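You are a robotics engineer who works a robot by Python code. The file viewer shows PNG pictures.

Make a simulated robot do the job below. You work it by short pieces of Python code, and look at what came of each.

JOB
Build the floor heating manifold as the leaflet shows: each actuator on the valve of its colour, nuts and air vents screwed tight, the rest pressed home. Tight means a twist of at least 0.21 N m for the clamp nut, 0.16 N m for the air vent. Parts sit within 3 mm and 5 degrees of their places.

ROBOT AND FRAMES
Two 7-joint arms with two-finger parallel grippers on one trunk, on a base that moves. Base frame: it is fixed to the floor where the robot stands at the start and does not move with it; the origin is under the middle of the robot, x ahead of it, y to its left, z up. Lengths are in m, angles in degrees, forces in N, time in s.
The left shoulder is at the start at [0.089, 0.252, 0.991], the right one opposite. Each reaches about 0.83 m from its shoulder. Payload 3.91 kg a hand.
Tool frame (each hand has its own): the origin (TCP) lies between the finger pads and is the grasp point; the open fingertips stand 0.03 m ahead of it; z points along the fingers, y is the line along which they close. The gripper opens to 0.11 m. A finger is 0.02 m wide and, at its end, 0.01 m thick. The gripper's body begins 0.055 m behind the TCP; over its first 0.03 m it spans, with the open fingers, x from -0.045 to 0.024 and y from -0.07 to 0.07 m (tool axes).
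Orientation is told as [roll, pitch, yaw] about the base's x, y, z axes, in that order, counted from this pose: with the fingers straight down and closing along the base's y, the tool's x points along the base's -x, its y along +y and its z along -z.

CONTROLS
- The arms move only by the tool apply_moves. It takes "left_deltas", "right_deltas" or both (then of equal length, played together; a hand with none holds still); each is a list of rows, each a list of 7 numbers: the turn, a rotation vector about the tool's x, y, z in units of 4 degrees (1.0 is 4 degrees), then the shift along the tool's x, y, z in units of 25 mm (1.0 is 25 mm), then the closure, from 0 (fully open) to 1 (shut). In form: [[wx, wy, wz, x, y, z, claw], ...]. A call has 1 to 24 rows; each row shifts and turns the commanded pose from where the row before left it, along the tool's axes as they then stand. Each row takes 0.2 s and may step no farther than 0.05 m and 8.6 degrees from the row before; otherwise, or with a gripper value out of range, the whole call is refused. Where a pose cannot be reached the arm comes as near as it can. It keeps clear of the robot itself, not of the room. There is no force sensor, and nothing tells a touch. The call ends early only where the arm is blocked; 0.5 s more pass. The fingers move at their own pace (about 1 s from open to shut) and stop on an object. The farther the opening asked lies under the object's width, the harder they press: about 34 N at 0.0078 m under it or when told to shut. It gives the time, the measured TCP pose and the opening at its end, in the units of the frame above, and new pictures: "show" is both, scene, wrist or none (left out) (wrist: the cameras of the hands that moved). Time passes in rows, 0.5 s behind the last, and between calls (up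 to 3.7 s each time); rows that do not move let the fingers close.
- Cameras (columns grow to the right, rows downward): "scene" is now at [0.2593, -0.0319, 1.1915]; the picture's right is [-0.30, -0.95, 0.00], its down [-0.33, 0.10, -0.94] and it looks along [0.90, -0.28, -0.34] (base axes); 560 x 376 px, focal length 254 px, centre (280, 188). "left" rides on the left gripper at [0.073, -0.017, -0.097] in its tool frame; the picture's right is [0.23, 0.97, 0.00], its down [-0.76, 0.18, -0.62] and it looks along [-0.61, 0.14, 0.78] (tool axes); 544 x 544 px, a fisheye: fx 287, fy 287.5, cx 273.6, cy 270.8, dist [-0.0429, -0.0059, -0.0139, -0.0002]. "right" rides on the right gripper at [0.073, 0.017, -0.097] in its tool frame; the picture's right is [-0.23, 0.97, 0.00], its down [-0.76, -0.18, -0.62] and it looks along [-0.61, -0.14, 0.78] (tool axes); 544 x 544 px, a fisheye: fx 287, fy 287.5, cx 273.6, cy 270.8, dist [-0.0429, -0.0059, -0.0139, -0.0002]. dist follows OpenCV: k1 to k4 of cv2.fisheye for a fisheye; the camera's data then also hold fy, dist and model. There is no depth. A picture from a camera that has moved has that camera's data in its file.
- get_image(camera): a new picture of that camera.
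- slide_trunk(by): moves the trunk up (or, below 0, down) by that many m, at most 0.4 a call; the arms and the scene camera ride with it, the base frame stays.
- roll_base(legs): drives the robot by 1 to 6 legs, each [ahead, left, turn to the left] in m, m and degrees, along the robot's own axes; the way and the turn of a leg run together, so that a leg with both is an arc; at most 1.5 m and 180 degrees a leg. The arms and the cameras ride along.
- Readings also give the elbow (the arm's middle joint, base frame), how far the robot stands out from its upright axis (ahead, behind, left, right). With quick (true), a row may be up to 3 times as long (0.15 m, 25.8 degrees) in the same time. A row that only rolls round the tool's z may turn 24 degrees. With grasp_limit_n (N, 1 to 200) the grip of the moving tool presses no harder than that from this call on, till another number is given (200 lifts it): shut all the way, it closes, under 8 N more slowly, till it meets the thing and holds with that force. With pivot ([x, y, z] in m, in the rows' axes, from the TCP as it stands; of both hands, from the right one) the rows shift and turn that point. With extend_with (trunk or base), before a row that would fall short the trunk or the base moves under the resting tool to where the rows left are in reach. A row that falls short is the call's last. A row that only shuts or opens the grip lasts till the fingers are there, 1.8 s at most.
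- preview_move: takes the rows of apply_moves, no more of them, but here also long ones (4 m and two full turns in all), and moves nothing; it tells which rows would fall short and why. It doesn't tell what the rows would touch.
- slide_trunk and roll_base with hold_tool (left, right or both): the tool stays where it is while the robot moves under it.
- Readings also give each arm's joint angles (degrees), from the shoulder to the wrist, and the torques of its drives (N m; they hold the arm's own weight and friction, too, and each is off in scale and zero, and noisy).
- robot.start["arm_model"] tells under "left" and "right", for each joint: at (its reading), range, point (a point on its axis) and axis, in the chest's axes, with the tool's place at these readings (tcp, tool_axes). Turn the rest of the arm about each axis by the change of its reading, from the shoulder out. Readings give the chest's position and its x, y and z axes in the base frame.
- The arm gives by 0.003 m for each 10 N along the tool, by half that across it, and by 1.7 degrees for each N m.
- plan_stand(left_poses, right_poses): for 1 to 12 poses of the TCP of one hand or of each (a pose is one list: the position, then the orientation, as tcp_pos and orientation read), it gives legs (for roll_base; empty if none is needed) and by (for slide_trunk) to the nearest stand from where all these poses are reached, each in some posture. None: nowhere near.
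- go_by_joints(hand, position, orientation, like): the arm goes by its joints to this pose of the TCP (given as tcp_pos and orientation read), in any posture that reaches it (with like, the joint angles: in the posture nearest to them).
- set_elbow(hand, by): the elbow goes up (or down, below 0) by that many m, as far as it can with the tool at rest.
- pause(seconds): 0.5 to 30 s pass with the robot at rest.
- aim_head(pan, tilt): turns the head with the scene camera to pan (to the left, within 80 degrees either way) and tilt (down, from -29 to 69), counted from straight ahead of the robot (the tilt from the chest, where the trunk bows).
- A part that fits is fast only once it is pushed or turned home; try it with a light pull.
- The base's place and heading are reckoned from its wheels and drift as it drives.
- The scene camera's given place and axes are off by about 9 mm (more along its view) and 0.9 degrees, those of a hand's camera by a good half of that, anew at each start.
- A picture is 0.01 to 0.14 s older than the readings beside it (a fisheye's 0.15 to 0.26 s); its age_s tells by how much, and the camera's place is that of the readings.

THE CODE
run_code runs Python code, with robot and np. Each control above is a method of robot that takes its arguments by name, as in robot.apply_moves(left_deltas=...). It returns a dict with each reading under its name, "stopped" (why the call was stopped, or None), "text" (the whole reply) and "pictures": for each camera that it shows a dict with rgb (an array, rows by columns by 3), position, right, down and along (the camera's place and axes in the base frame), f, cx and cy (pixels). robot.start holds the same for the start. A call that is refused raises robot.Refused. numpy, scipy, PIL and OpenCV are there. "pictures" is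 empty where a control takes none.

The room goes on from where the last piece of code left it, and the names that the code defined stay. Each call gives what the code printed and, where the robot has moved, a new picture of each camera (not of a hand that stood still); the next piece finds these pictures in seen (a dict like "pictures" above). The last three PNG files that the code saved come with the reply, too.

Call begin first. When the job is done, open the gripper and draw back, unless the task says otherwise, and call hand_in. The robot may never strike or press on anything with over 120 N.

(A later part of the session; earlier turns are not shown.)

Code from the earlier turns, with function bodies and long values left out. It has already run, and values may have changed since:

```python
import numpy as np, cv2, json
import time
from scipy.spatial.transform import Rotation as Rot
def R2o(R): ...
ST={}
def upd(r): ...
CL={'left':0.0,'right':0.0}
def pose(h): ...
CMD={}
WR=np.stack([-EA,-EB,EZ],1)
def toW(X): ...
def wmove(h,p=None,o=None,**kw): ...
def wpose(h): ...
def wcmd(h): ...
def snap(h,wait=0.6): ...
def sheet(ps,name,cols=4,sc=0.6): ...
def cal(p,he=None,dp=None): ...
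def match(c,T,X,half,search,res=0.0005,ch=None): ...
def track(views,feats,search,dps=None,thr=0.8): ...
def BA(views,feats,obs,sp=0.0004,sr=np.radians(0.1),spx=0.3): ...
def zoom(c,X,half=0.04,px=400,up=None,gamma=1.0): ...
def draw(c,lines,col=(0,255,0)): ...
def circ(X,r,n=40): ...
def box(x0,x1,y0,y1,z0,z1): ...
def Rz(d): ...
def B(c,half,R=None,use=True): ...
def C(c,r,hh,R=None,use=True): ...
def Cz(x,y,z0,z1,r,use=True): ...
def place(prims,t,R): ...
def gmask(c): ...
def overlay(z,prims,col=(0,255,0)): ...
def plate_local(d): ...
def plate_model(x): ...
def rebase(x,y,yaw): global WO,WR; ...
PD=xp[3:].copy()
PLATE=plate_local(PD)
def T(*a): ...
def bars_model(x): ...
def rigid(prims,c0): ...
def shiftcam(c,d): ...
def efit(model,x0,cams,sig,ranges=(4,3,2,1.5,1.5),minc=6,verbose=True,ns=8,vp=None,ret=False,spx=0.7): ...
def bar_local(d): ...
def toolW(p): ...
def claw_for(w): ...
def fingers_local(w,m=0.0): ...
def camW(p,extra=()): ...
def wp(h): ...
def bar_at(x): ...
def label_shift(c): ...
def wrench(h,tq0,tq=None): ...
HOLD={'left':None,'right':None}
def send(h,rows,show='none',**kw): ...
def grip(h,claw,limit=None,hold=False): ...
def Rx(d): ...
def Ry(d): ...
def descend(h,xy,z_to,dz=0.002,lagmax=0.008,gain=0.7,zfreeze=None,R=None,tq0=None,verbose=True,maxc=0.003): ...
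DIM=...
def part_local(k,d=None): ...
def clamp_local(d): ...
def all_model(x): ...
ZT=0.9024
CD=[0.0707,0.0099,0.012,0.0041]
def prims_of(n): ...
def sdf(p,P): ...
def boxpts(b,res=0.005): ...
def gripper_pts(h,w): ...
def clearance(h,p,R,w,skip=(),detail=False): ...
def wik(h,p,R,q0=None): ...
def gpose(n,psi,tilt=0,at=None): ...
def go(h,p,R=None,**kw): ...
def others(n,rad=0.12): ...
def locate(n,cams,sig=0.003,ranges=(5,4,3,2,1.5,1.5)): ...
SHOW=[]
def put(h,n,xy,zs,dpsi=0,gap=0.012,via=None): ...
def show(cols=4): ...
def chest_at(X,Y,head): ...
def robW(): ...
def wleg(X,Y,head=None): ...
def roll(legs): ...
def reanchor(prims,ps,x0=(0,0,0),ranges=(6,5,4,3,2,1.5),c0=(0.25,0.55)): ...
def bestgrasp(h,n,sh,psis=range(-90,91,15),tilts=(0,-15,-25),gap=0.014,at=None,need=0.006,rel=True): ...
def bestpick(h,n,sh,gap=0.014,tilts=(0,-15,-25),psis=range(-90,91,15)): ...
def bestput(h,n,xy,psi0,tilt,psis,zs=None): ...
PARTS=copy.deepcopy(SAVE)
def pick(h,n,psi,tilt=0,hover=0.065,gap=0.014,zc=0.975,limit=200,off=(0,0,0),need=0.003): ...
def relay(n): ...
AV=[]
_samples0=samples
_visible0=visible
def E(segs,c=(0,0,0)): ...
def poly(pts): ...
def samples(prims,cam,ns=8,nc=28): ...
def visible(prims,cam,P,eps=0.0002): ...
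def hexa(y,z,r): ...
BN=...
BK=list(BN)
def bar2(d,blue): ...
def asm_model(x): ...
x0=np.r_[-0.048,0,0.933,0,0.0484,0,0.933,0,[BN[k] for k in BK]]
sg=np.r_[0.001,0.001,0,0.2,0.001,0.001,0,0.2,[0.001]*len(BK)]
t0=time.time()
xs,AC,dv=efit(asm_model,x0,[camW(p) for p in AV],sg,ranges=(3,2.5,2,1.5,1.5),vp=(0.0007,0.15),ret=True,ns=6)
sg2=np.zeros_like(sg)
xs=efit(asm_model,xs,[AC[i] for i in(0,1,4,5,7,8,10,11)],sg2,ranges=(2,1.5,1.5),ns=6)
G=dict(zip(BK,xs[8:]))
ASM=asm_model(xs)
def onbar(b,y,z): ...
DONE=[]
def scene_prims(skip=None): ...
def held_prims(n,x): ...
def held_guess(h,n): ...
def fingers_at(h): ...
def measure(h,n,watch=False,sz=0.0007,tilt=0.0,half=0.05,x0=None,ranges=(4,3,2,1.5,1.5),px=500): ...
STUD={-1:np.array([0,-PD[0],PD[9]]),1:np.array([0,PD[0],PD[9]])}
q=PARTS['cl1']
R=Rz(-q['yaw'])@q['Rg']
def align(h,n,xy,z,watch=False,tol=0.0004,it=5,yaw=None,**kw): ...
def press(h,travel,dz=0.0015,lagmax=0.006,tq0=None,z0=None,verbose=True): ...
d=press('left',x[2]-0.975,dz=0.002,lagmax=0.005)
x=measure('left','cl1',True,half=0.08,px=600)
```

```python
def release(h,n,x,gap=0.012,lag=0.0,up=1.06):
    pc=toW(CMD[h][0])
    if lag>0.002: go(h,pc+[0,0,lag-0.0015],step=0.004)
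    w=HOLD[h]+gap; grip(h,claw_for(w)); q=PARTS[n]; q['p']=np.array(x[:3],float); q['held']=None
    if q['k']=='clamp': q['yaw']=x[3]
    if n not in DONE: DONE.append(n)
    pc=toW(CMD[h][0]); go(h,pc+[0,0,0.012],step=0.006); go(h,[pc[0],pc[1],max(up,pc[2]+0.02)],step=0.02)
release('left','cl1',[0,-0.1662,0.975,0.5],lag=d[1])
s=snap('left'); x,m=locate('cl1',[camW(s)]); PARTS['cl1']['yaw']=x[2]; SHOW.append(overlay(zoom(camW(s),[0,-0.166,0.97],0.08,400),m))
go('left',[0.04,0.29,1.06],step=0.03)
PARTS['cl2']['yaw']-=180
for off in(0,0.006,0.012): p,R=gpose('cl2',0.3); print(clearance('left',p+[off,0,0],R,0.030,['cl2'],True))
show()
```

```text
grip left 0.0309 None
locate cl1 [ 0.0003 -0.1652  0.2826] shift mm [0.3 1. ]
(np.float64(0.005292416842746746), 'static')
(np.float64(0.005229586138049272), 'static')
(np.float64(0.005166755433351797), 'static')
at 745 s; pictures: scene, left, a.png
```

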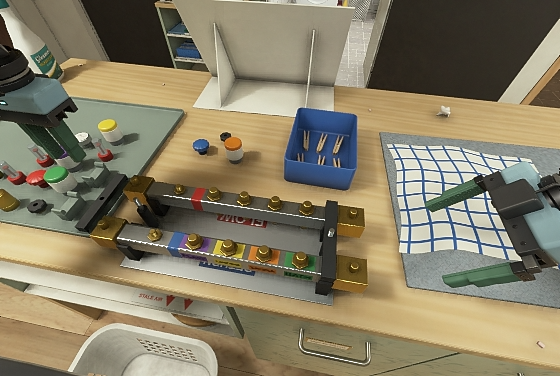

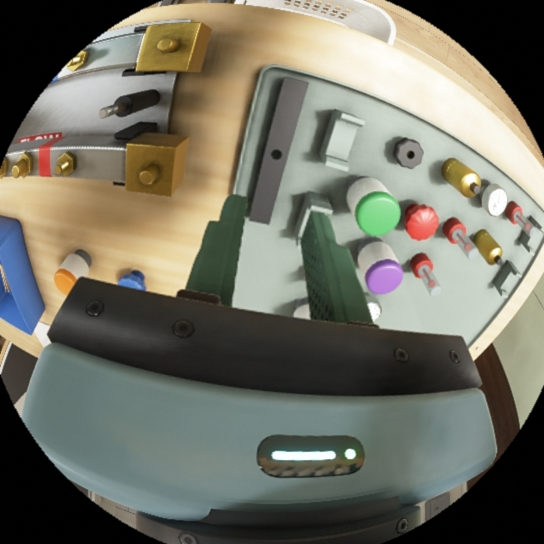

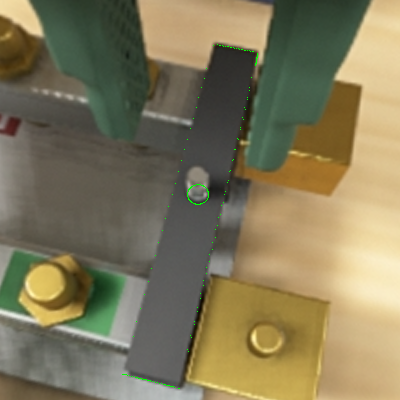

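```python
pick('left','cl2',0.3,gap=0.010,zc=1.02)
q=PARTS['cl2']; R=Rz(-q['yaw'])@q['Rg']
go('left',np.array([0,STUD[1][1],1.02])-R@q['rel'],R,step=0.025)
go('left',np.array([0,STUD[1][1],1.005])-R@q['rel'],R,step=0.005,hold=1)
x=align('left','cl2',STUD[1][:2],1.0037,False,yaw=0,half=0.08,px=400,tol=0.0005,it=4)
d=press('left',x[2]-0.975,dz=0.002,lagmax=0.005)
x=measure('left','cl2',False,half=0.08,px=400); show(3)
```

```text
cl2 clearance (np.float64(0.005292416842746746), 'static')
locate cl2 [0.0355 0.2909 0.5958] shift mm [ 0.6 -0.6]
at grasp: off mm [-0.4 -0.5  0.3]
grip left 0.0189 None
measure cl2 [0.0027 0.1666 1.0047 0.19   0.     0.    ] vs reading mm [1.6 1.8 0. ] cam corr [[-0.2, 0.0, 0.4]]
  error mm [-2.67 -0.77 -1.03] yaw -0.19
measure cl2 [-0.0038  0.1662  1.0031  0.2351  0.      0.    ] vs reading mm [-0.9  1.6 -0.1] cam corr [[-0.3, 0.5, -0.2]]
  error mm [ 3.83 -0.35  0.64] yaw -0.24
measure cl2 [-0.0004  0.165   1.0046 -0.0139  0.      0.    ] vs reading mm [-3.2  0.7  0.8] cam corr [[-1.0, 0.4, -1.2]]
  error mm [ 0.44  0.9  -0.85] yaw 0.01
measure cl2 [-0.0004  0.1662  1.0024 -0.0177  0.      0.    ] vs reading mm [-2.   0.9  0.6] cam corr [[-1.4, 0.2, -0.7]]
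  error mm [ 0.45 -0.32  1.34] yaw 0.02
down 1.1 lag 0.9 dxy [0.5 0.4] F [ 0. -0. -2.]
down 3.6 lag 0.4 dxy [-0.5 -0.6] F [ 0.  0. -1.]
down 5.1 lag 0.9 dxy [-1.1  0.3] F [ 0.  0. -1.]
down 7.5 lag 0.5 dxy [0.6 0.7] F [-0. -0. -1.]
down 9.5 lag 0.5 dxy [0.8 0.7] F [ 0. -0. -1.]
down 11.6 lag 0.4 dxy [ 0.2 -0.9] F [-0. -0. -1.]
down 11.4 lag 2.6 dxy [ 1.4 -0.1] F [ 0. -0. -2.]
down 14.6 lag 1.4 dxy [ 1.  -0.5] F [-0. -0. -0.]
down 16.7 lag 1.3 dxy [ 0.1 -0.7] F [ 0. -0. -1.]
down 18.4 lag 1.6 dxy [-0.1 -0.4] F [ 0.  0. -1.]
down 20.5 lag 1.5 dxy [ 0.1 -0.1] F [-0. -0. -1.]
down 22.1 lag 1.9 dxy [ 0.8 -0.5] F [ 0.  0. -1.]
down 24.9 lag 1.1 dxy [ 1.  -0.9] F [-0. -0. -1.]
down 27.5 lag 0.5 dxy [ 0.4 -0.2] F [ 0. -0. -1.]
down 28.4 lag 1.6 dxy [-0.3  0.2] F [ 1. -0. -4.]
down 28.4 lag 3.6 dxy [-0.3  0.2] F [ 1. -1. -9.]
down 28.4 lag 5.6 dxy [-0.3  0.2] F [  1.   1. -14.]
measure cl2 [-0.0007  0.1657  0.9735  0.0572  0.      0.    ] vs reading mm [-2.   0.3  0.1] cam corr [[-1.4, -0.5, -1.0]]
at 768 s; pictures: scene, left, a.png
```

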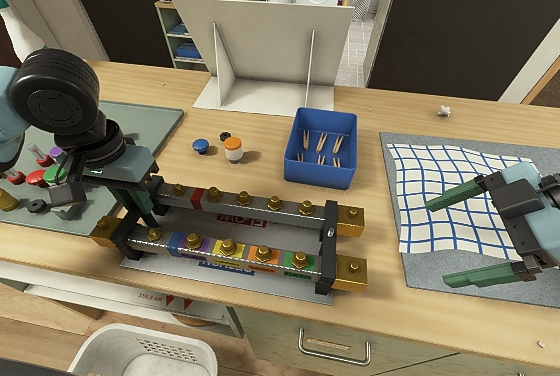

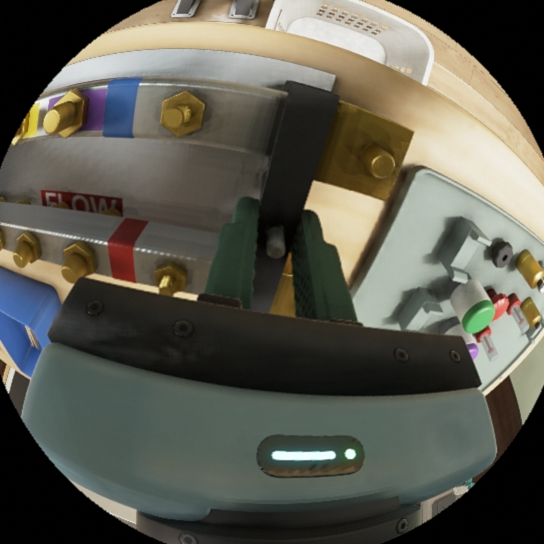

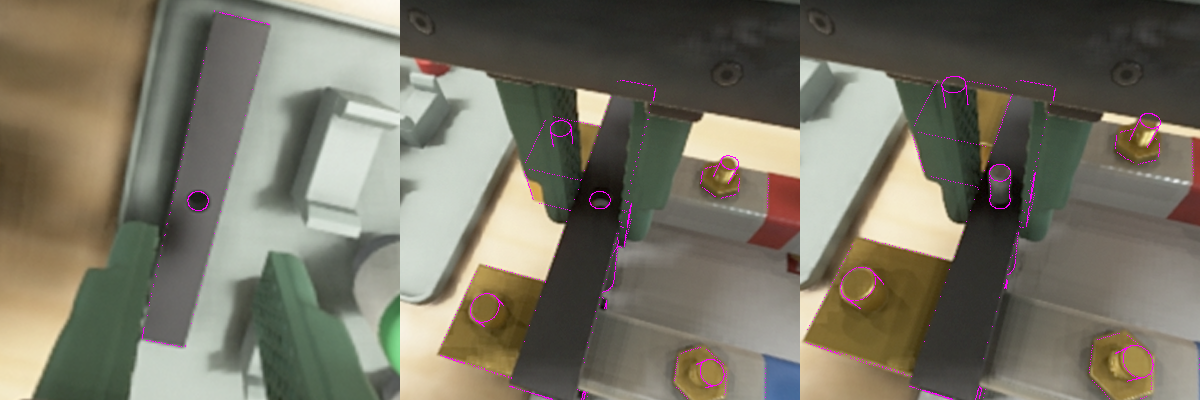

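```python
release('left','cl2',[0,0.1659,0.975,0.0],lag=d[1])
s=snap('left'); x,m=locate('cl2',[camW(s)]); SHOW.append(overlay(zoom(camW(s),[0,0.166,0.97],0.08,400),m))
DIM['nut']=[0.0085,0.007,0.0146,0.0165,0.004]
print(bestpick('left','nut2',np.array([-0.35,0.11]),tilts=(0,),psis=range(-90,91,15)))
go('left',[0.0,0.40,1.05],[0,0,0])
NV=[]
for p,o in [([0.0,0.41,0.995],[0,0,0]),([0.0,0.41,0.995],[0,0,80]),([-0.003,0.41,0.995],[0,0,-90])]:
    go('left',p,o,claw=claw_for(0.07)); NV.append(snap('left'))
oth=[dict(q,use=True) for q in others('nut2',0.09)]
m=lambda x:place(part_local('nut',x[2:]),[x[0],x[1],ZT],np.eye(3))+oth
x,cs2,dv=efit(m,np.r_[PARTS['nut2']['p'][:2],DIM['nut']],[camW(p) for p in NV],[.002,.002,0,0.0005,0.0005,0.001,0.0005],vp=(0.0007,0.15),ret=True); print(x,dv*1000)
for c in cs2: SHOW.append(overlay(zoom(c,[x[0],x[1],0.912],0.025,400,gamma=0.6),m(x)))
show()
```

```text
grip left 0.0307 None
locate cl2 [-0.0005  0.1639  0.157 ] shift mm [-0.5 -2. ]
(-4, 0, np.float64(0.0084), array([107.,  88., -92., 100.,  88., -83.,   8.]))
efit n 788 med px 0.44
[-0.0032  0.4079  0.0085  0.0074  0.0147  0.0168  0.0041] [[  1.4545   0.314   -3.566    0.7123   1.1909  -6.2414]
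 [ -0.4968   0.4191  -2.5217  -0.7092   0.2602 -10.0053]
 [  2.4168  -0.5314  -2.1992   2.4579  -2.8547 -11.1245]]
at 786 s; pictures: scene, left, a.png
```

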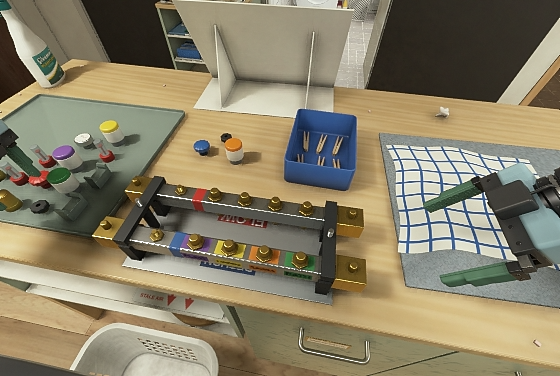

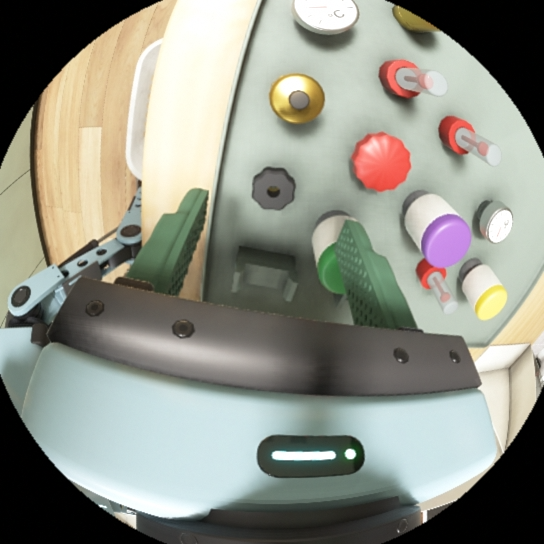

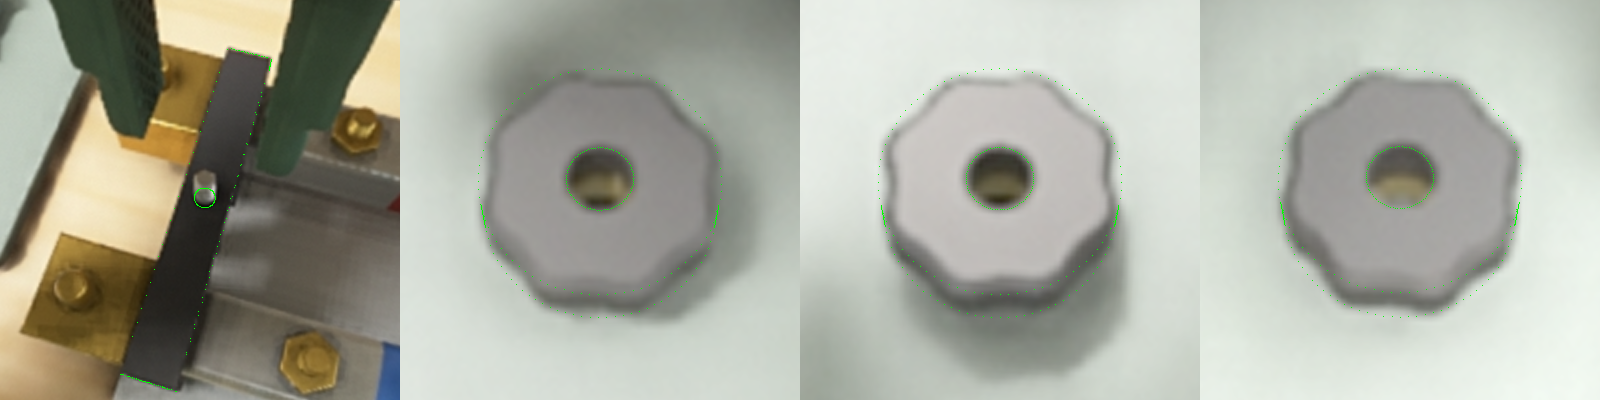

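```python
DIM['nut']=[0.0085,0.0074,0.0144,0.0168,0.0041]
ns_=[n for n in PARTS if n not in DONE and PARTS[n]['p'][1]>0.26]
def m(x): return sum([place(part_local(PARTS[n]['k']),[x[2*j],x[2*j+1],x[-1]],np.eye(3)) for j,n in enumerate(ns_)],[])
x0=np.r_[np.ravel([PARTS[n]['p'][:2] for n in ns_]),ZT]
x,cs2,dv=efit(m,x0,[camW(p) for p in NV],[0.002]*(2*len(ns_))+[0.002],vp=(0.0007,0.15),ret=True,ranges=(5,4,3,2,1.5),ns=5); print(x[-1],dv*1000)
for j,n in enumerate(ns_): print(n,x[2*j:2*j+2],((x[2*j:2*j+2]-PARTS[n]['p'][:2])*1000).round(1)); PARTS[n]['p'][:2]=x[2*j:2*j+2]
sheet([overlay(c,m(x),(255,0,255)) for c in cs2],'a.png',3,1)
```

```text
efit n 1713 med px 0.3
0.9034175819521528 [[ 0.045  -0.2996 -0.6575 -0.9182  1.923   0.137 ]
 [-0.8063 -0.6039  0.6468 -1.652  -0.9638  0.6389]
 [ 1.3468 -0.1358 -0.114   1.0428  0.3202 -1.8508]]
yel [0.218  0.3785] [0.3 1.3]
pur [0.1145 0.4209] [-0.7 -0. ]
grn [0.0516 0.3822] [ 0.3 -0.5]
red [0.0564 0.4496] [-0.9  1.1]
th1 [0.1887 0.4446] [0.1 1.6]
th2 [-0.0063  0.5375] [-0.5 -0.9]
nut2 [-0.0042  0.4076] [-0.7 -0.6]
fm1 [0.1586 0.3675] [0.6 1.1]
fm2 [0.1155 0.4931] [1.2 1.6]
fm3 [-0.0054  0.6049] [-2.2  1.8]
fm4 [0.0566 0.5118] [0.2 0.7]
v1 [-0.0076  0.4735] [-2.2  0.3]
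v2 [0.0544 0.5731] [-0.2  1.1]
at 786 s; pictures: a.png
```

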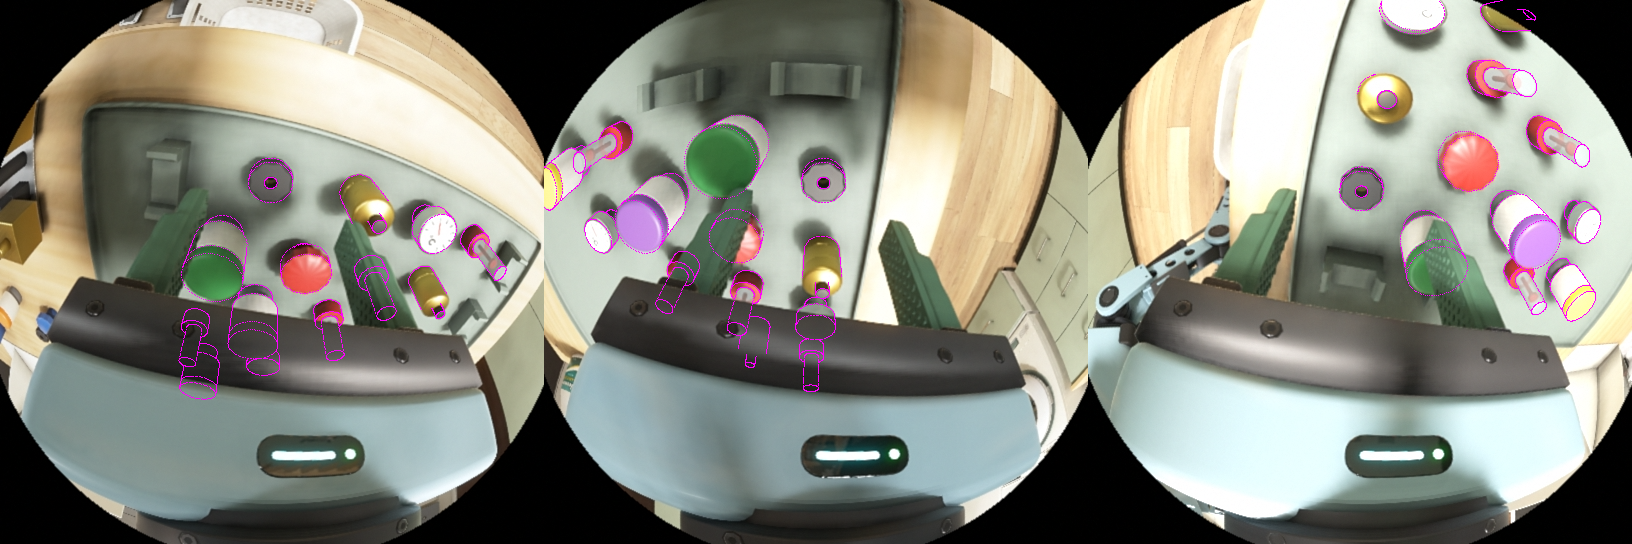

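```python
ZT=0.903
for n in ns_: PARTS[n]['p'][2]=ZT
go('left',[-0.003,0.408,1.01],[0,0,0])
pick('left','nut2',0,gap=0.012,zc=1.005)
def over(h,n,xy,z,psi,zc=1.02):
    q=PARTS[n]; R0_=q['Rg']; cur=R2o(R0_)[2]; R=Rz(psi-cur)@R0_
    pc=toW(CMD[h][0]); zc=max(zc,z+0.008); t=np.array([xy[0],xy[1],zc])-R@q['rel']
    if pc[2]<t[2]-0.002: go(h,[pc[0],pc[1],t[2]],step=0.02)
    go(h,t,R,step=0.025); go(h,np.array([xy[0],xy[1],z])-R@q['rel'],R,step=0.005,hold=1)
over('left','nut2',STUD[1],0.995,90,zc=1.008)
x=align('left','nut2',STUD[1][:2],0.9937,False,half=0.04,px=400,tol=0.0005,it=4)
d=press('left',x[2]-0.975,dz=0.0015,lagmax=0.003)
x=measure('left','nut2',False,half=0.04,px=400); show(3); print(ST['left_joint angles'],ST['left_joint torques'])
```

```text
nut2 clearance (np.float64(0.011657184969242392), 'v1')
locate nut2 [-0.0044  0.407 ] shift mm [-0.2 -0.6]
at grasp: off mm [-1.  -0.6  1.8]
grip left 0.028 None
measure nut2 [-0.001   0.1665  0.9955 90.11    0.      0.    ] vs reading mm [ 0.1  1.3 -0. ] cam corr [[-1.3, 0.0, 0.0]]
  error mm [ 0.98 -0.64 -1.79] yaw 0
measure nut2 [-0.0009  0.1673  0.9925 90.11    0.      0.    ] vs reading mm [-2.   0.5  0.1] cam corr [[-1.5, 0.1, -0.2]]
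  error mm [ 0.93 -1.43  1.25] yaw 0
measure nut2 [ 0.0006  0.1634  0.993  90.11    0.      0.    ] vs reading mm [-1.8  0.1 -0.3] cam corr [[-1.1, -0.2, -0.2]]
  error mm [-0.57  2.52  0.7 ] yaw 0
measure nut2 [-0.0003  0.1668  0.9926 90.11    0.      0.    ] vs reading mm [-1.1  0.5 -0.2] cam corr [[-0.6, -0.0, -0.5]]
  error mm [ 0.34 -0.94  1.11] yaw 0
down 0.4 lag 1.1 dxy [ 1.4 -0.2] F [ 0. -0. -0.]
down 1.9 lag 1.1 dxy [ 0.6 -0.3] F [ 0.  0. -1.]
down 4.0 lag 0.5 dxy [ 1.1 -0.8] F [ 0.  0. -1.]
down 4.6 lag 1.4 dxy [-0.4 -0.3] F [ 0.  0. -1.]
down 6.9 lag 0.6 dxy [-0.1 -0.6] F [-0.  0. -0.]
down 7.3 lag 1.7 dxy [0.9 0.6] F [-0.  0. -1.]
down 9.6 lag 0.9 dxy [0.8 0.4] F [ 0.  0. -0.]
down 11.0 lag 1.0 dxy [ 0. -1.] F [ 0. -0. -1.]
down 11.9 lag 1.6 dxy [0.6 0.3] F [0. 1. 1.]
down 11.9 lag 3.1 dxy [0.6 0.3] F [ 2.  1. -3.]
measure nut2 [ 0.0003  0.1653  0.9806 90.21    0.      0.    ] vs reading mm [-0.9 -1.3 -0.3] cam corr [[-0.2, -0.5, -0.4]]
[95.9, 63.5, -62.7, 123.3, 89.8, -104.1, 148.1] [11.88, 2.52, 8.33, -0.5, -0.52, 0.15, 0.1]
at 810 s; pictures: scene, left, a.png
```

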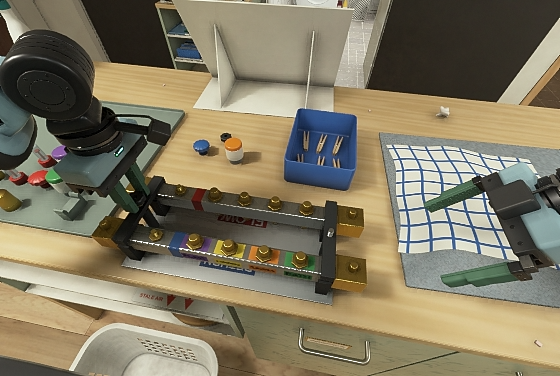

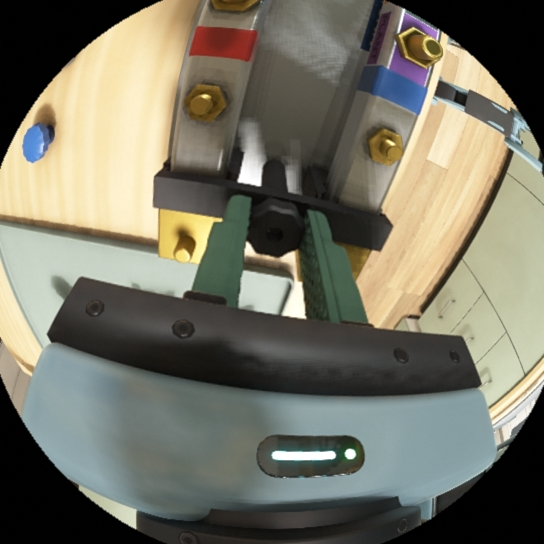

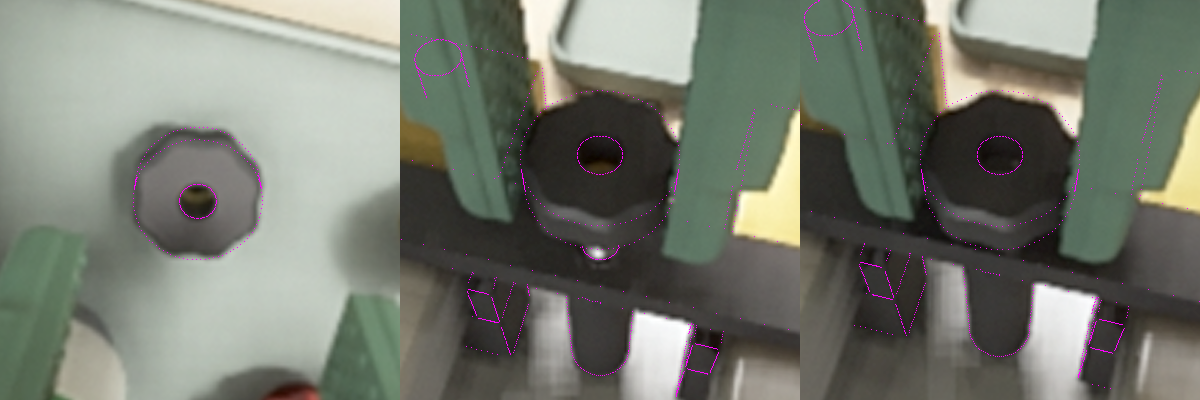

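```python
def turn(h,total,step=20,pre=0.002,tmax=0.3,t0=None,limit=None,verbose=True,q7min=-160):
    sg=1 if h=='left' else -1
    t0=ST[h+'_joint torques'][6] if t0 is None else t0; done=0; log=[]; tq=0
    while done<total-1e-6:
        st=min(step,total-done)
        if sg*ST[h+'_joint angles'][6]-st<q7min: break
        pc=toW(CMD[h][0]); pm=wpose(h)[0]; zt=pm[2]-pre
        pc[2]=pc[2]+np.clip(0.7*(zt-pc[2]),-0.0015,0.0015)
        kw={} if limit is None else dict(grasp_limit_n=limit)
        wmove(h,pc,Rz(-st)@WR.T@CMD[h][1],n=1,quiet=True,**kw); done+=st
        pm,o=wpose(h); oc=wcmd(h)[1]; tq=-sg*(ST[h+'_joint torques'][6]-t0)
        log.append('turned %d z %.4f lag %.1f yawlag %.1f tq %.2f w %.4f q7 %.0f'%(done,pm[2],(pm[2]-pc[2])*1000,(o[2]-oc[2]+180)%360-180,tq,ST[h+'_gripper_width'],ST[h+'_joint angles'][6]))
        if abs(tq)>tmax: break
    if verbose: print('\n'.join(log))
    return done,tq
print(PARTS['nut2']['rel'])
T7=0.07
r=turn('left',300,step=20,t0=T7,limit=18,tmax=0.25)
x=measure('left','nut2',False,half=0.04,px=500); show()
```

```text
[-0.0017  0.      0.0346]
turned 20 z 1.0154 lag 1.7 yawlag 0.3 tq 0.01 w 0.0272 q7 128
turned 40 z 1.0138 lag 0.3 yawlag 0.0 tq 0.09 w 0.0272 q7 108
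turned 60 z 1.0137 lag 1.4 yawlag 0.2 tq 0.07 w 0.0272 q7 88
turned 80 z 1.0147 lag 2.8 yawlag 0.1 tq 0.08 w 0.0272 q7 68
turned 100 z 1.0146 lag 2.1 yawlag 0.0 tq 0.05 w 0.0272 q7 48
turned 120 z 1.0148 lag 2.2 yawlag 0.4 tq -0.01 w 0.0272 q7 28
turned 140 z 1.0148 lag 2.1 yawlag 0.1 tq 0.06 w 0.0272 q7 8
turned 160 z 1.0140 lag 1.2 yawlag 0.4 tq 0.04 w 0.0272 q7 -12
turned 180 z 1.0139 lag 1.7 yawlag 0.2 tq 0.05 w 0.0272 q7 -32
turned 200 z 1.0138 lag 1.8 yawlag 0.4 tq 0.06 w 0.0272 q7 -52
turned 220 z 1.0137 lag 1.8 yawlag 0.6 tq 0.08 w 0.0272 q7 -72
turned 240 z 1.0142 lag 2.5 yawlag 0.0 tq 0.06 w 0.0272 q7 -93
turned 260 z 1.0142 lag 2.1 yawlag 0.2 tq 0.06 w 0.0272 q7 -112
turned 280 z 1.0130 lag 0.8 yawlag 0.2 tq 0.07 w 0.0272 q7 -132
turned 300 z 1.0129 lag 1.6 yawlag 0.3 tq 0.06 w 0.0272 q7 -152
measure nut2 [  0.0003   0.1662   0.9784 150.21     0.       0.    ] vs reading mm [-0.8  0.9  0.1] cam corr [[-0.4, 0.8, 0.2]]
at 820 s; pictures: scene, left, a.png
```

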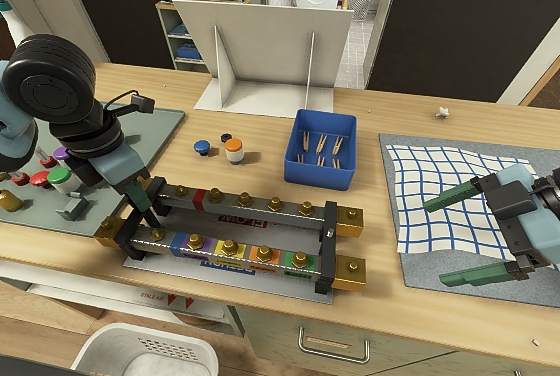

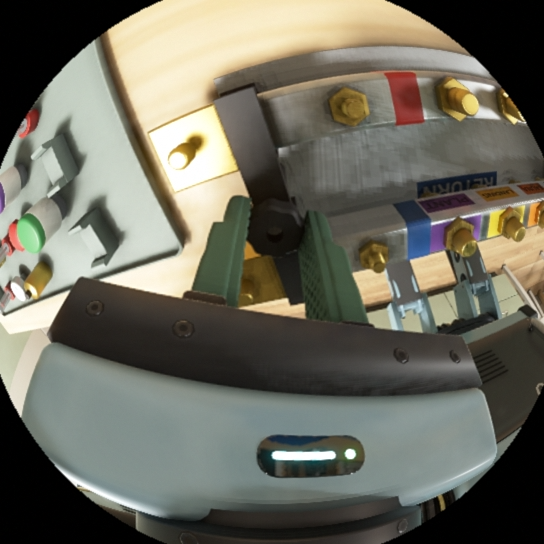

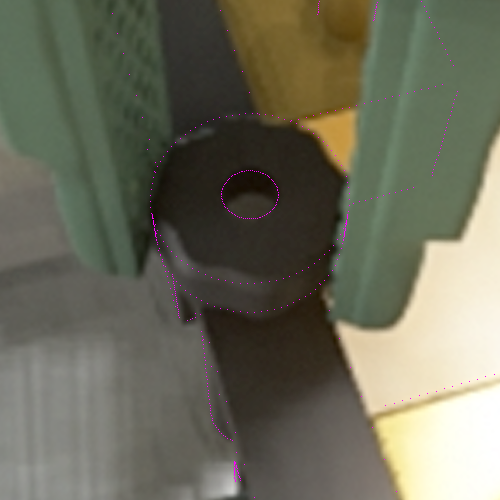

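```python
def regrip(h,n,back,xy,limit,gap=0.015):
    pm=wpose(h)[0]; w=HOLD[h]; pc=toW(CMD[h][0]); go(h,[pc[0],pc[1],pm[2]-0.0003],n=1)
    grip(h,claw_for(w+gap)); Rn=WR.T@CMD[h][1]
    go(h,[xy[0],xy[1],pm[2]],n=1)
    k=int(np.ceil(back/22.5)); sgn=-1   # tool z points down: counter-clockwise from above is a negative turn about it
    rows=[[0,0,sgn*back/k/4,0,0,0,float(CL[h])]]*k; r=send(h,rows); assert not r['stopped']
    CMD[h]=(CMD[h][0],CMD[h][1]@Rz(-back))
    pm2,o=wpose(h); print('regrip at',pm2,o.round(1),'cmd yaw',wcmd(h)[1].round(1),'q7',ST[h+'_joint angles'][6],'t7',ST[h+'_joint torques'][6])
    return grip(h,1.0,limit=limit,hold=True)
regrip('left','nut2',270,(0.0008,0.1657),18)
r=turn('left',270,step=18,t0=T7,tmax=0.25)
```

```text
grip left 0.0431 None
regrip at [0.0015 0.1653 1.0125] [ 0.2 -0.3 60.3] cmd yaw [ 0.  0. 60.] q7 117.8 t7 0.03
grip left 0.0272 None
turned 18 z 1.0128 lag 1.3 yawlag 0.2 tq 0.07 w 0.0272 q7 100
turned 36 z 1.0127 lag 1.7 yawlag 0.3 tq 0.04 w 0.0272 q7 82
turned 54 z 1.0127 lag 1.9 yawlag 0.1 tq 0.05 w 0.0272 q7 64
turned 72 z 1.0126 lag 1.9 yawlag 0.1 tq 0.07 w 0.0272 q7 46
turned 90 z 1.0125 lag 1.9 yawlag 0.2 tq 0.07 w 0.0272 q7 28
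turned 108 z 1.0124 lag 1.9 yawlag 0.2 tq 0.08 w 0.0272 q7 10
turned 126 z 1.0124 lag 2.0 yawlag -0.1 tq 0.05 w 0.0272 q7 -8
turned 144 z 1.0123 lag 1.9 yawlag 0.0 tq 0.02 w 0.0272 q7 -26
turned 162 z 1.0122 lag 1.9 yawlag 0.3 tq 0.07 w 0.0272 q7 -44
turned 180 z 1.0121 lag 1.9 yawlag 0.2 tq 0.08 w 0.0272 q7 -62
turned 198 z 1.0121 lag 2.0 yawlag 0.2 tq 0.08 w 0.0272 q7 -80
turned 216 z 1.0120 lag 1.9 yawlag 0.3 tq 0.09 w 0.0272 q7 -98
turned 234 z 1.0119 lag 1.9 yawlag 0.0 tq 0.06 w 0.0272 q7 -117
turned 252 z 1.0112 lag 1.3 yawlag 0.3 tq 0.08 w 0.0272 q7 -134
turned 270 z 1.0112 lag 1.8 yawlag 0.2 tq 0.06 w 0.0272 q7 -152
at 835 s; pictures: scene
```

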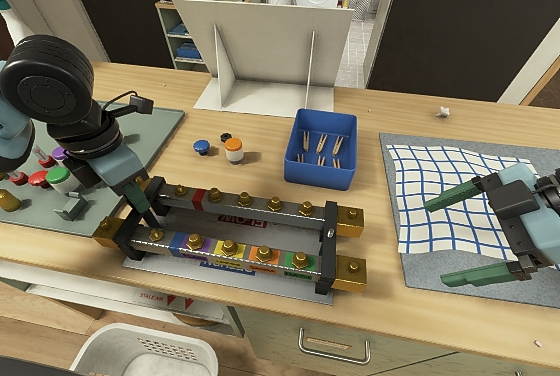

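```python
regrip('left','nut2',270,(0.0008,0.1657),18)
r=turn('left',270,step=10,t0=T7,tmax=0.2)
```

```text
grip left 0.0422 None
regrip at [0.0016 0.1667 1.0104] [ 0.3  0.  60.3] cmd yaw [ 0.  0. 60.] q7 117.8 t7 0.01
grip left 0.0274 None
turned 10 z 1.0094 lag -0.3 yawlag 0.1 tq 0.03 w 0.0274 q7 108
turned 20 z 1.0094 lag 1.2 yawlag 0.3 tq 0.05 w 0.0274 q7 98
turned 30 z 1.0093 lag 1.7 yawlag 0.4 tq 0.05 w 0.0274 q7 88
turned 40 z 1.0093 lag 1.9 yawlag 0.0 tq -0.00 w 0.0274 q7 77
turned 50 z 1.0092 lag 1.9 yawlag 0.2 tq 0.03 w 0.0274 q7 68
turned 60 z 1.0092 lag 2.0 yawlag 0.3 tq 0.06 w 0.0274 q7 58
turned 70 z 1.0091 lag 1.9 yawlag 0.3 tq 0.08 w 0.0274 q7 48
turned 80 z 1.0091 lag 2.0 yawlag 0.2 tq 0.07 w 0.0274 q7 37
turned 90 z 1.0090 lag 1.9 yawlag 0.1 tq 0.04 w 0.0274 q7 28
turned 100 z 1.0090 lag 2.0 yawlag 0.4 tq 0.06 w 0.0274 q7 18
turned 110 z 1.0104 lag 3.4 yawlag -0.1 tq 0.03 w 0.0274 q7 7
turned 120 z 1.0104 lag 2.4 yawlag 0.1 tq 0.02 w 0.0274 q7 -2
turned 130 z 1.0103 lag 2.0 yawlag 0.2 tq 0.05 w 0.0274 q7 -12
turned 140 z 1.0103 lag 2.0 yawlag 0.3 tq 0.04 w 0.0274 q7 -22
turned 150 z 1.0102 lag 1.9 yawlag 0.0 tq 0.08 w 0.0274 q7 -33
turned 160 z 1.0102 lag 2.0 yawlag 0.1 tq 0.06 w 0.0274 q7 -42
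turned 170 z 1.0101 lag 1.9 yawlag 0.3 tq 0.04 w 0.0274 q7 -52
turned 180 z 1.0101 lag 2.0 yawlag 0.3 tq 0.07 w 0.0274 q7 -62
turned 190 z 1.0101 lag 2.0 yawlag 0.0 tq 0.05 w 0.0274 q7 -73
turned 200 z 1.0100 lag 1.9 yawlag 0.3 tq 0.05 w 0.0274 q7 -82
turned 210 z 1.0100 lag 2.0 yawlag 0.4 tq 0.09 w 0.0274 q7 -92
turned 220 z 1.0100 lag 2.0 yawlag 0.2 tq 0.09 w 0.0274 q7 -102
turned 230 z 1.0099 lag 1.9 yawlag 0.3 tq 0.08 w 0.0274 q7 -112
turned 240 z 1.0102 lag 2.3 yawlag 0.1 tq 0.01 w 0.0274 q7 -123
turned 250 z 1.0102 lag 2.1 yawlag 0.2 tq 0.05 w 0.0274 q7 -132
turned 260 z 1.0101 lag 1.9 yawlag -0.1 tq 0.02 w 0.0274 q7 -143
turned 270 z 1.0101 lag 2.0 yawlag 0.4 tq 0.08 w 0.0274 q7 -152
at 856 s; pictures: scene
```

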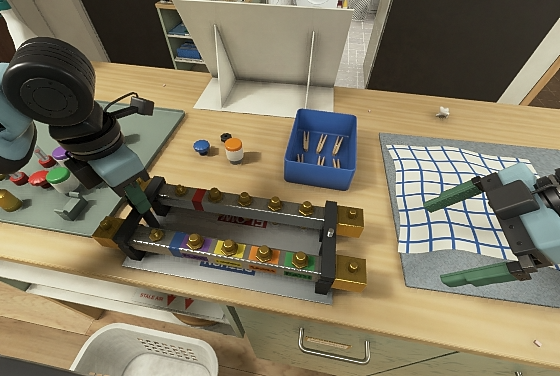

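```python
regrip('left','nut2',270,(0.0008,0.1657),18)
r=turn('left',270,step=10,t0=T7,tmax=0.2)
x=measure('left','nut2',False,half=0.04,px=500); show()
```

```text
grip left 0.0423 None
regrip at [0.0011 0.1654 1.0101] [ 0.3 -0.4 60.4] cmd yaw [ 0.  0. 60.] q7 117.9 t7 0.06
grip left 0.0273 None
turned 10 z 1.0102 lag 1.4 yawlag 0.2 tq 0.02 w 0.0273 q7 108
turned 20 z 1.0102 lag 1.8 yawlag 0.1 tq 0.07 w 0.0273 q7 98
turned 30 z 1.0102 lag 1.9 yawlag 0.3 tq 0.04 w 0.0273 q7 88
turned 40 z 1.0101 lag 1.9 yawlag 0.1 tq 0.03 w 0.0273 q7 78
turned 50 z 1.0101 lag 2.0 yawlag 0.3 tq 0.08 w 0.0273 q7 68
turned 60 z 1.0100 lag 1.9 yawlag 0.2 tq 0.10 w 0.0273 q7 58
turned 70 z 1.0100 lag 2.0 yawlag 0.2 tq 0.08 w 0.0273 q7 48
turned 80 z 1.0099 lag 1.9 yawlag 0.4 tq 0.04 w 0.0273 q7 38
turned 90 z 1.0099 lag 2.0 yawlag 0.2 tq 0.04 w 0.0273 q7 28
turned 100 z 1.0098 lag 1.9 yawlag 0.2 tq 0.08 w 0.0273 q7 18
turned 110 z 1.0098 lag 2.0 yawlag 0.1 tq 0.03 w 0.0273 q7 7
turned 120 z 1.0097 lag 1.9 yawlag 0.1 tq 0.06 w 0.0273 q7 -3
turned 130 z 1.0097 lag 2.0 yawlag 0.0 tq 0.02 w 0.0273 q7 -12
turned 140 z 1.0092 lag 1.5 yawlag 0.3 tq 0.07 w 0.0273 q7 -22
turned 150 z 1.0092 lag 1.8 yawlag 0.0 tq 0.08 w 0.0273 q7 -32
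turned 160 z 1.0092 lag 2.0 yawlag 0.4 tq 0.04 w 0.0273 q7 -42
turned 170 z 1.0091 lag 1.9 yawlag 0.1 tq -0.00 w 0.0273 q7 -52
turned 180 z 1.0091 lag 2.0 yawlag 0.0 tq -0.02 w 0.0273 q7 -63
turned 190 z 1.0090 lag 1.9 yawlag 0.2 tq 0.05 w 0.0273 q7 -72
turned 200 z 1.0090 lag 2.0 yawlag 0.0 tq 0.05 w 0.0273 q7 -83
turned 210 z 1.0090 lag 2.0 yawlag 0.1 tq 0.07 w 0.0273 q7 -93
turned 220 z 1.0089 lag 1.9 yawlag 0.2 tq 0.06 w 0.0273 q7 -103
turned 230 z 1.0089 lag 2.0 yawlag 0.0 tq 0.04 w 0.0273 q7 -113
turned 240 z 1.0088 lag 1.9 yawlag 0.0 tq -0.00 w 0.0273 q7 -123
turned 250 z 1.0088 lag 2.0 yawlag 0.4 tq 0.10 w 0.0273 q7 -132
turned 260 z 1.0088 lag 2.0 yawlag 0.1 tq 0.03 w 0.0273 q7 -143
turned 270 z 1.0087 lag 1.9 yawlag 0.3 tq 0.06 w 0.0273 q7 -152
measure nut2 [  0.0002   0.1662   0.974  150.11     0.       0.    ] vs reading mm [ 1.1 -0.3 -0.1] cam corr [[-0.8, -0.4, 0.3]]
at 877 s; pictures: scene, a.png
```

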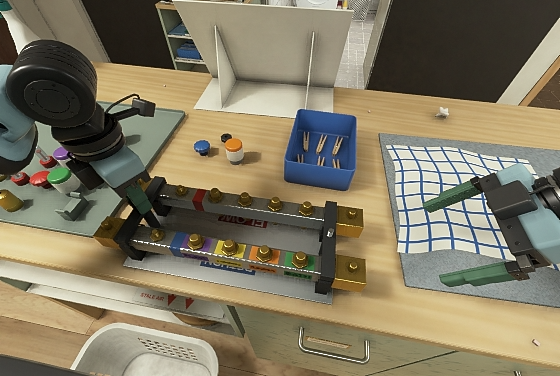

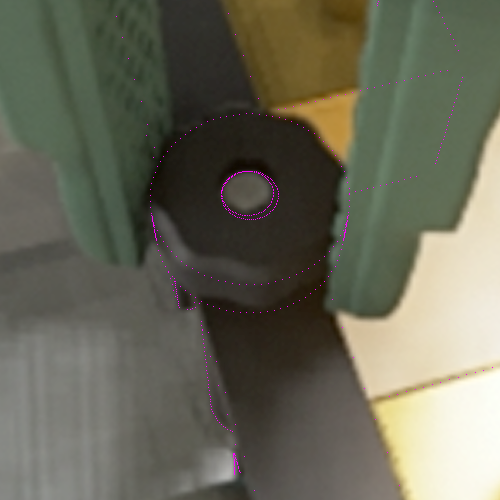

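```python
regrip('left','nut2',270,(0.0008,0.1657),18)
r=turn('left',270,step=10,t0=T7,tmax=0.2)
```

```text
grip left 0.0422 None
regrip at [0.     0.1656 1.008 ] [ 0.2 -0.1 60.3] cmd yaw [ 0.  0. 60.] q7 117.8 t7 0.0
grip left 0.0271 None
turned 10 z 1.0099 lag 1.8 yawlag 0.4 tq 0.03 w 0.0271 q7 108
turned 20 z 1.0098 lag 1.8 yawlag 0.1 tq 0.04 w 0.0271 q7 98
turned 30 z 1.0098 lag 1.9 yawlag 0.2 tq 0.05 w 0.0271 q7 88
turned 40 z 1.0098 lag 2.0 yawlag 0.1 tq 0.05 w 0.0271 q7 78
turned 50 z 1.0097 lag 1.9 yawlag 0.2 tq 0.05 w 0.0271 q7 68
turned 60 z 1.0097 lag 2.0 yawlag 0.1 tq 0.05 w 0.0271 q7 58
turned 70 z 1.0097 lag 2.0 yawlag 0.1 tq 0.05 w 0.0271 q7 48
turned 80 z 1.0096 lag 1.9 yawlag 0.3 tq 0.04 w 0.0271 q7 38
turned 90 z 1.0096 lag 2.0 yawlag 0.3 tq 0.06 w 0.0271 q7 28
turned 100 z 1.0096 lag 2.0 yawlag 0.1 tq 0.06 w 0.0271 q7 18
turned 110 z 1.0095 lag 1.9 yawlag 0.1 tq 0.06 w 0.0271 q7 8
turned 120 z 1.0095 lag 2.0 yawlag 0.1 tq 0.04 w 0.0271 q7 -2
turned 130 z 1.0095 lag 2.0 yawlag 0.2 tq 0.04 w 0.0271 q7 -12
turned 140 z 1.0094 lag 1.9 yawlag 0.5 tq 0.07 w 0.0271 q7 -22
turned 150 z 1.0094 lag 2.0 yawlag 0.4 tq 0.02 w 0.0271 q7 -32
turned 160 z 1.0094 lag 2.0 yawlag 0.2 tq 0.04 w 0.0271 q7 -42
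turned 170 z 1.0086 lag 1.2 yawlag 0.2 tq 0.06 w 0.0271 q7 -52
turned 180 z 1.0086 lag 1.8 yawlag 0.5 tq 0.05 w 0.0271 q7 -62
turned 190 z 1.0085 lag 1.8 yawlag 0.1 tq 0.09 w 0.0271 q7 -72
turned 200 z 1.0085 lag 1.9 yawlag 0.1 tq 0.04 w 0.0271 q7 -82
turned 210 z 1.0085 lag 2.0 yawlag 0.5 tq 0.07 w 0.0271 q7 -92
turned 220 z 1.0084 lag 1.9 yawlag 0.3 tq -0.00 w 0.0271 q7 -102
turned 230 z 1.0084 lag 2.0 yawlag 0.1 tq 0.05 w 0.0271 q7 -112
turned 240 z 1.0084 lag 2.0 yawlag 0.1 tq 0.01 w 0.0271 q7 -122
turned 250 z 1.0083 lag 1.9 yawlag 0.2 tq 0.02 w 0.0271 q7 -132
turned 260 z 1.0083 lag 2.0 yawlag 0.0 tq 0.09 w 0.0271 q7 -143
turned 270 z 1.0082 lag 1.9 yawlag 0.0 tq 0.09 w 0.0271 q7 -153
at 897 s; pictures: scene
```

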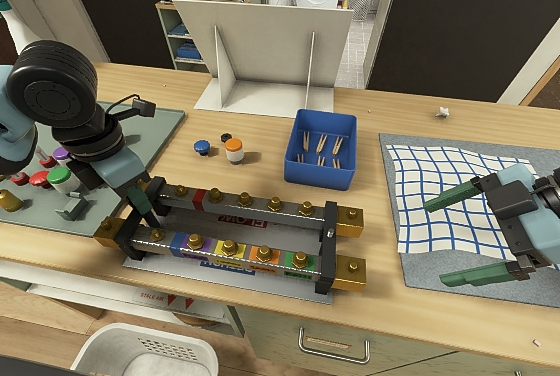

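```python
for k in range(2):
    regrip('left','nut2',270,(0.0008,0.1657),18)
    r=turn('left',270,step=10,t0=T7,tmax=0.2)
    if abs(r[1])>0.2: break
x=measure('left','nut2',False,half=0.04,px=500); show()
```

```text
grip left 0.0425 None
regrip at [0.001  0.1657 1.0069] [ 0.4 -0.1 60.1] cmd yaw [ 0.  0. 60.] q7 117.7 t7 0.04
grip left 0.0271 None
turned 10 z 1.0068 lag 0.1 yawlag 0.2 tq 0.08 w 0.0271 q7 108
turned 20 z 1.0067 lag 1.3 yawlag 0.4 tq 0.11 w 0.0271 q7 98
turned 30 z 1.0067 lag 1.8 yawlag 0.4 tq 0.15 w 0.0271 q7 88
turned 40 z 1.0067 lag 1.9 yawlag 0.4 tq 0.12 w 0.0271 q7 78
turned 50 z 1.0067 lag 2.0 yawlag 0.4 tq 0.15 w 0.0271 q7 68
turned 60 z 1.0066 lag 1.9 yawlag 0.5 tq 0.19 w 0.0271 q7 58
turned 70 z 1.0066 lag 2.0 yawlag 0.6 tq 0.18 w 0.0271 q7 48
turned 80 z 1.0065 lag 1.9 yawlag 0.3 tq 0.25 w 0.0271 q7 38
measure nut2 [  0.0013   0.1657   0.9716 -19.89     0.       0.    ] vs reading mm [-1.7  0.6 -0.3] cam corr [[-1.3, -0.1, -0.8]]
at 908 s; pictures: scene, left, a.png
```

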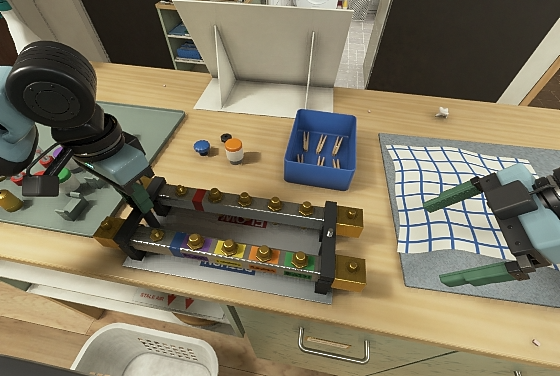

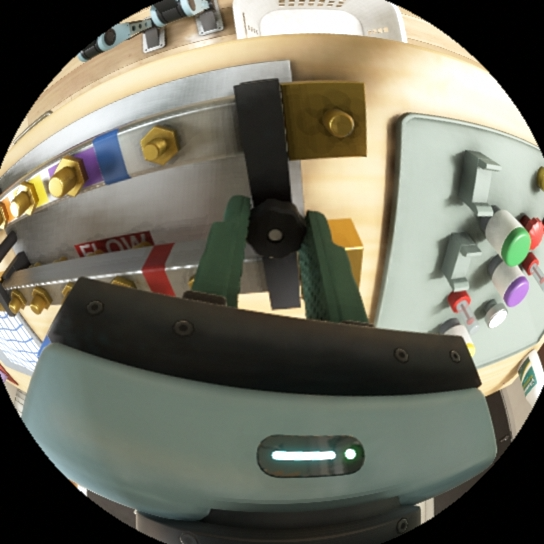

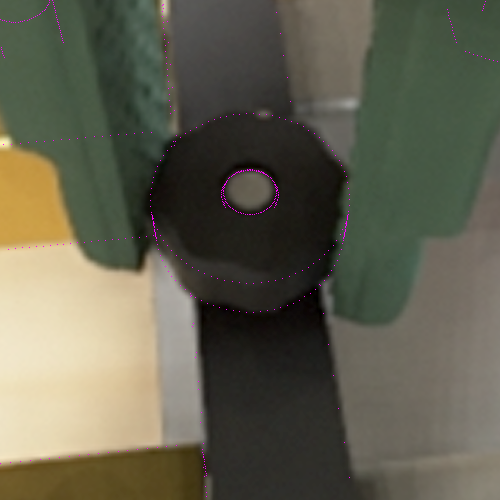

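```python
def t7(h,n=4):
    v=[]
    for i in range(n): upd(robot.pause(seconds=0.5)); v.append(ST[h+'_joint torques'][6])
    return float(np.mean(v))
def tighten(h,target,t0,step=10,maxdeg=200,limit=None):
    sg=1 if h=='left' else -1; tot=0
    while tot<maxdeg:
        tq=-sg*(t7(h,3)-t0); print('  at',tot,'tq %.3f'%tq,'w',ST[h+'_gripper_width'],'z %.4f'%wpose(h)[0][2],'q7',ST[h+'_joint angles'][6])
        if tq>=target: break
        d,_=turn(h,step,step=step,pre=0.001,t0=t0,tmax=9,verbose=False,limit=limit)
        if d==0: break
        tot+=d
    return tq
tq=tighten('left',0.37,T7,maxdeg=120)
x=measure('left','nut2',False,half=0.04,px=500); show()
```

```text
at 0 tq 0.087 w 0.0271 z 1.0065 q7 37.2
  at 10 tq 0.130 w 0.0271 z 1.0064 q7 27.8
  at 20 tq 0.133 w 0.0271 z 1.0064 q7 17.8
  at 30 tq 0.157 w 0.0271 z 1.0077 q7 7.5
  at 40 tq 0.167 w 0.0271 z 1.0077 q7 -2.3
  at 50 tq 0.160 w 0.0271 z 1.0077 q7 -12.3
  at 60 tq 0.207 w 0.0276 z 1.0076 q7 -22.4
  at 70 tq 0.233 w 0.0276 z 1.0076 q7 -32.4
  at 80 tq 0.180 w 0.0286 z 1.0073 q7 -42.2
  at 90 tq 0.150 w 0.0293 z 1.0072 q7 -52.0
  at 100 tq 0.140 w 0.0289 z 1.0072 q7 -62.1
  at 110 tq -0.013 w 0.0279 z 1.0071 q7 -72.5
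measure nut2 [  -0.001     0.1651    0.9716 -139.59      0.        0.    ] vs reading mm [-2.1  0.3  0.1] cam corr [[-0.3, -1.0, -1.1]]
at 933 s; pictures: scene, left, a.png
```

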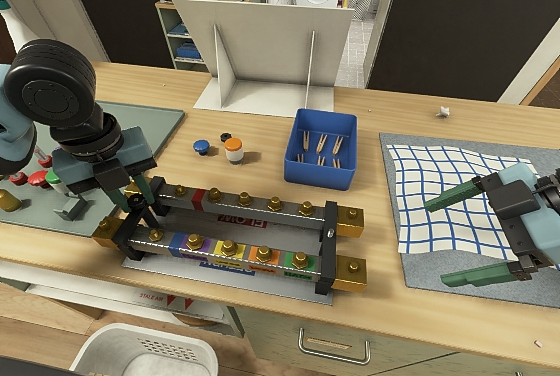

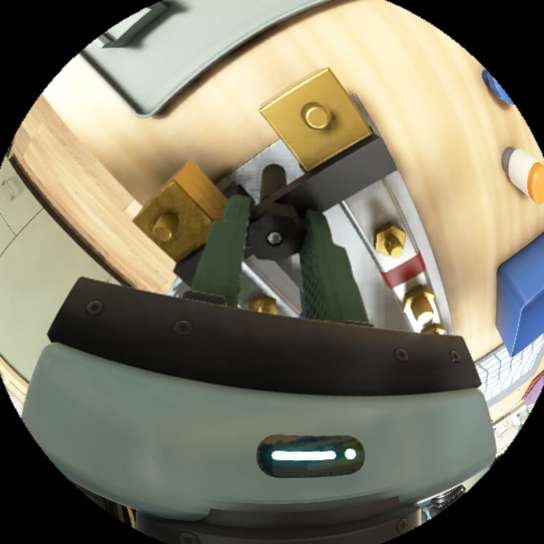

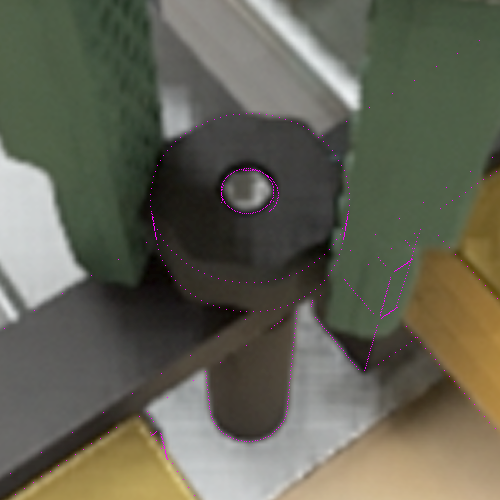

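```python
regrip('left','nut2',180,(0.0008,0.1657),200)
print('rest',t7('left',4))
r=turn('left',100,step=5,pre=0.001,t0=0.04,tmax=0.38)
```

```text
grip left 0.0424 None
regrip at [0.0007 0.1641 1.005 ] [-0.   0.1 40.2] cmd yaw [ 0.  0. 40.] q7 97.5 t7 0.04
grip left 0.0272 None
rest -0.0725
turned 5 z 1.0053 lag 0.5 yawlag 1.2 tq 0.47 w 0.0272 q7 93
at 940 s; pictures: scene, left
```

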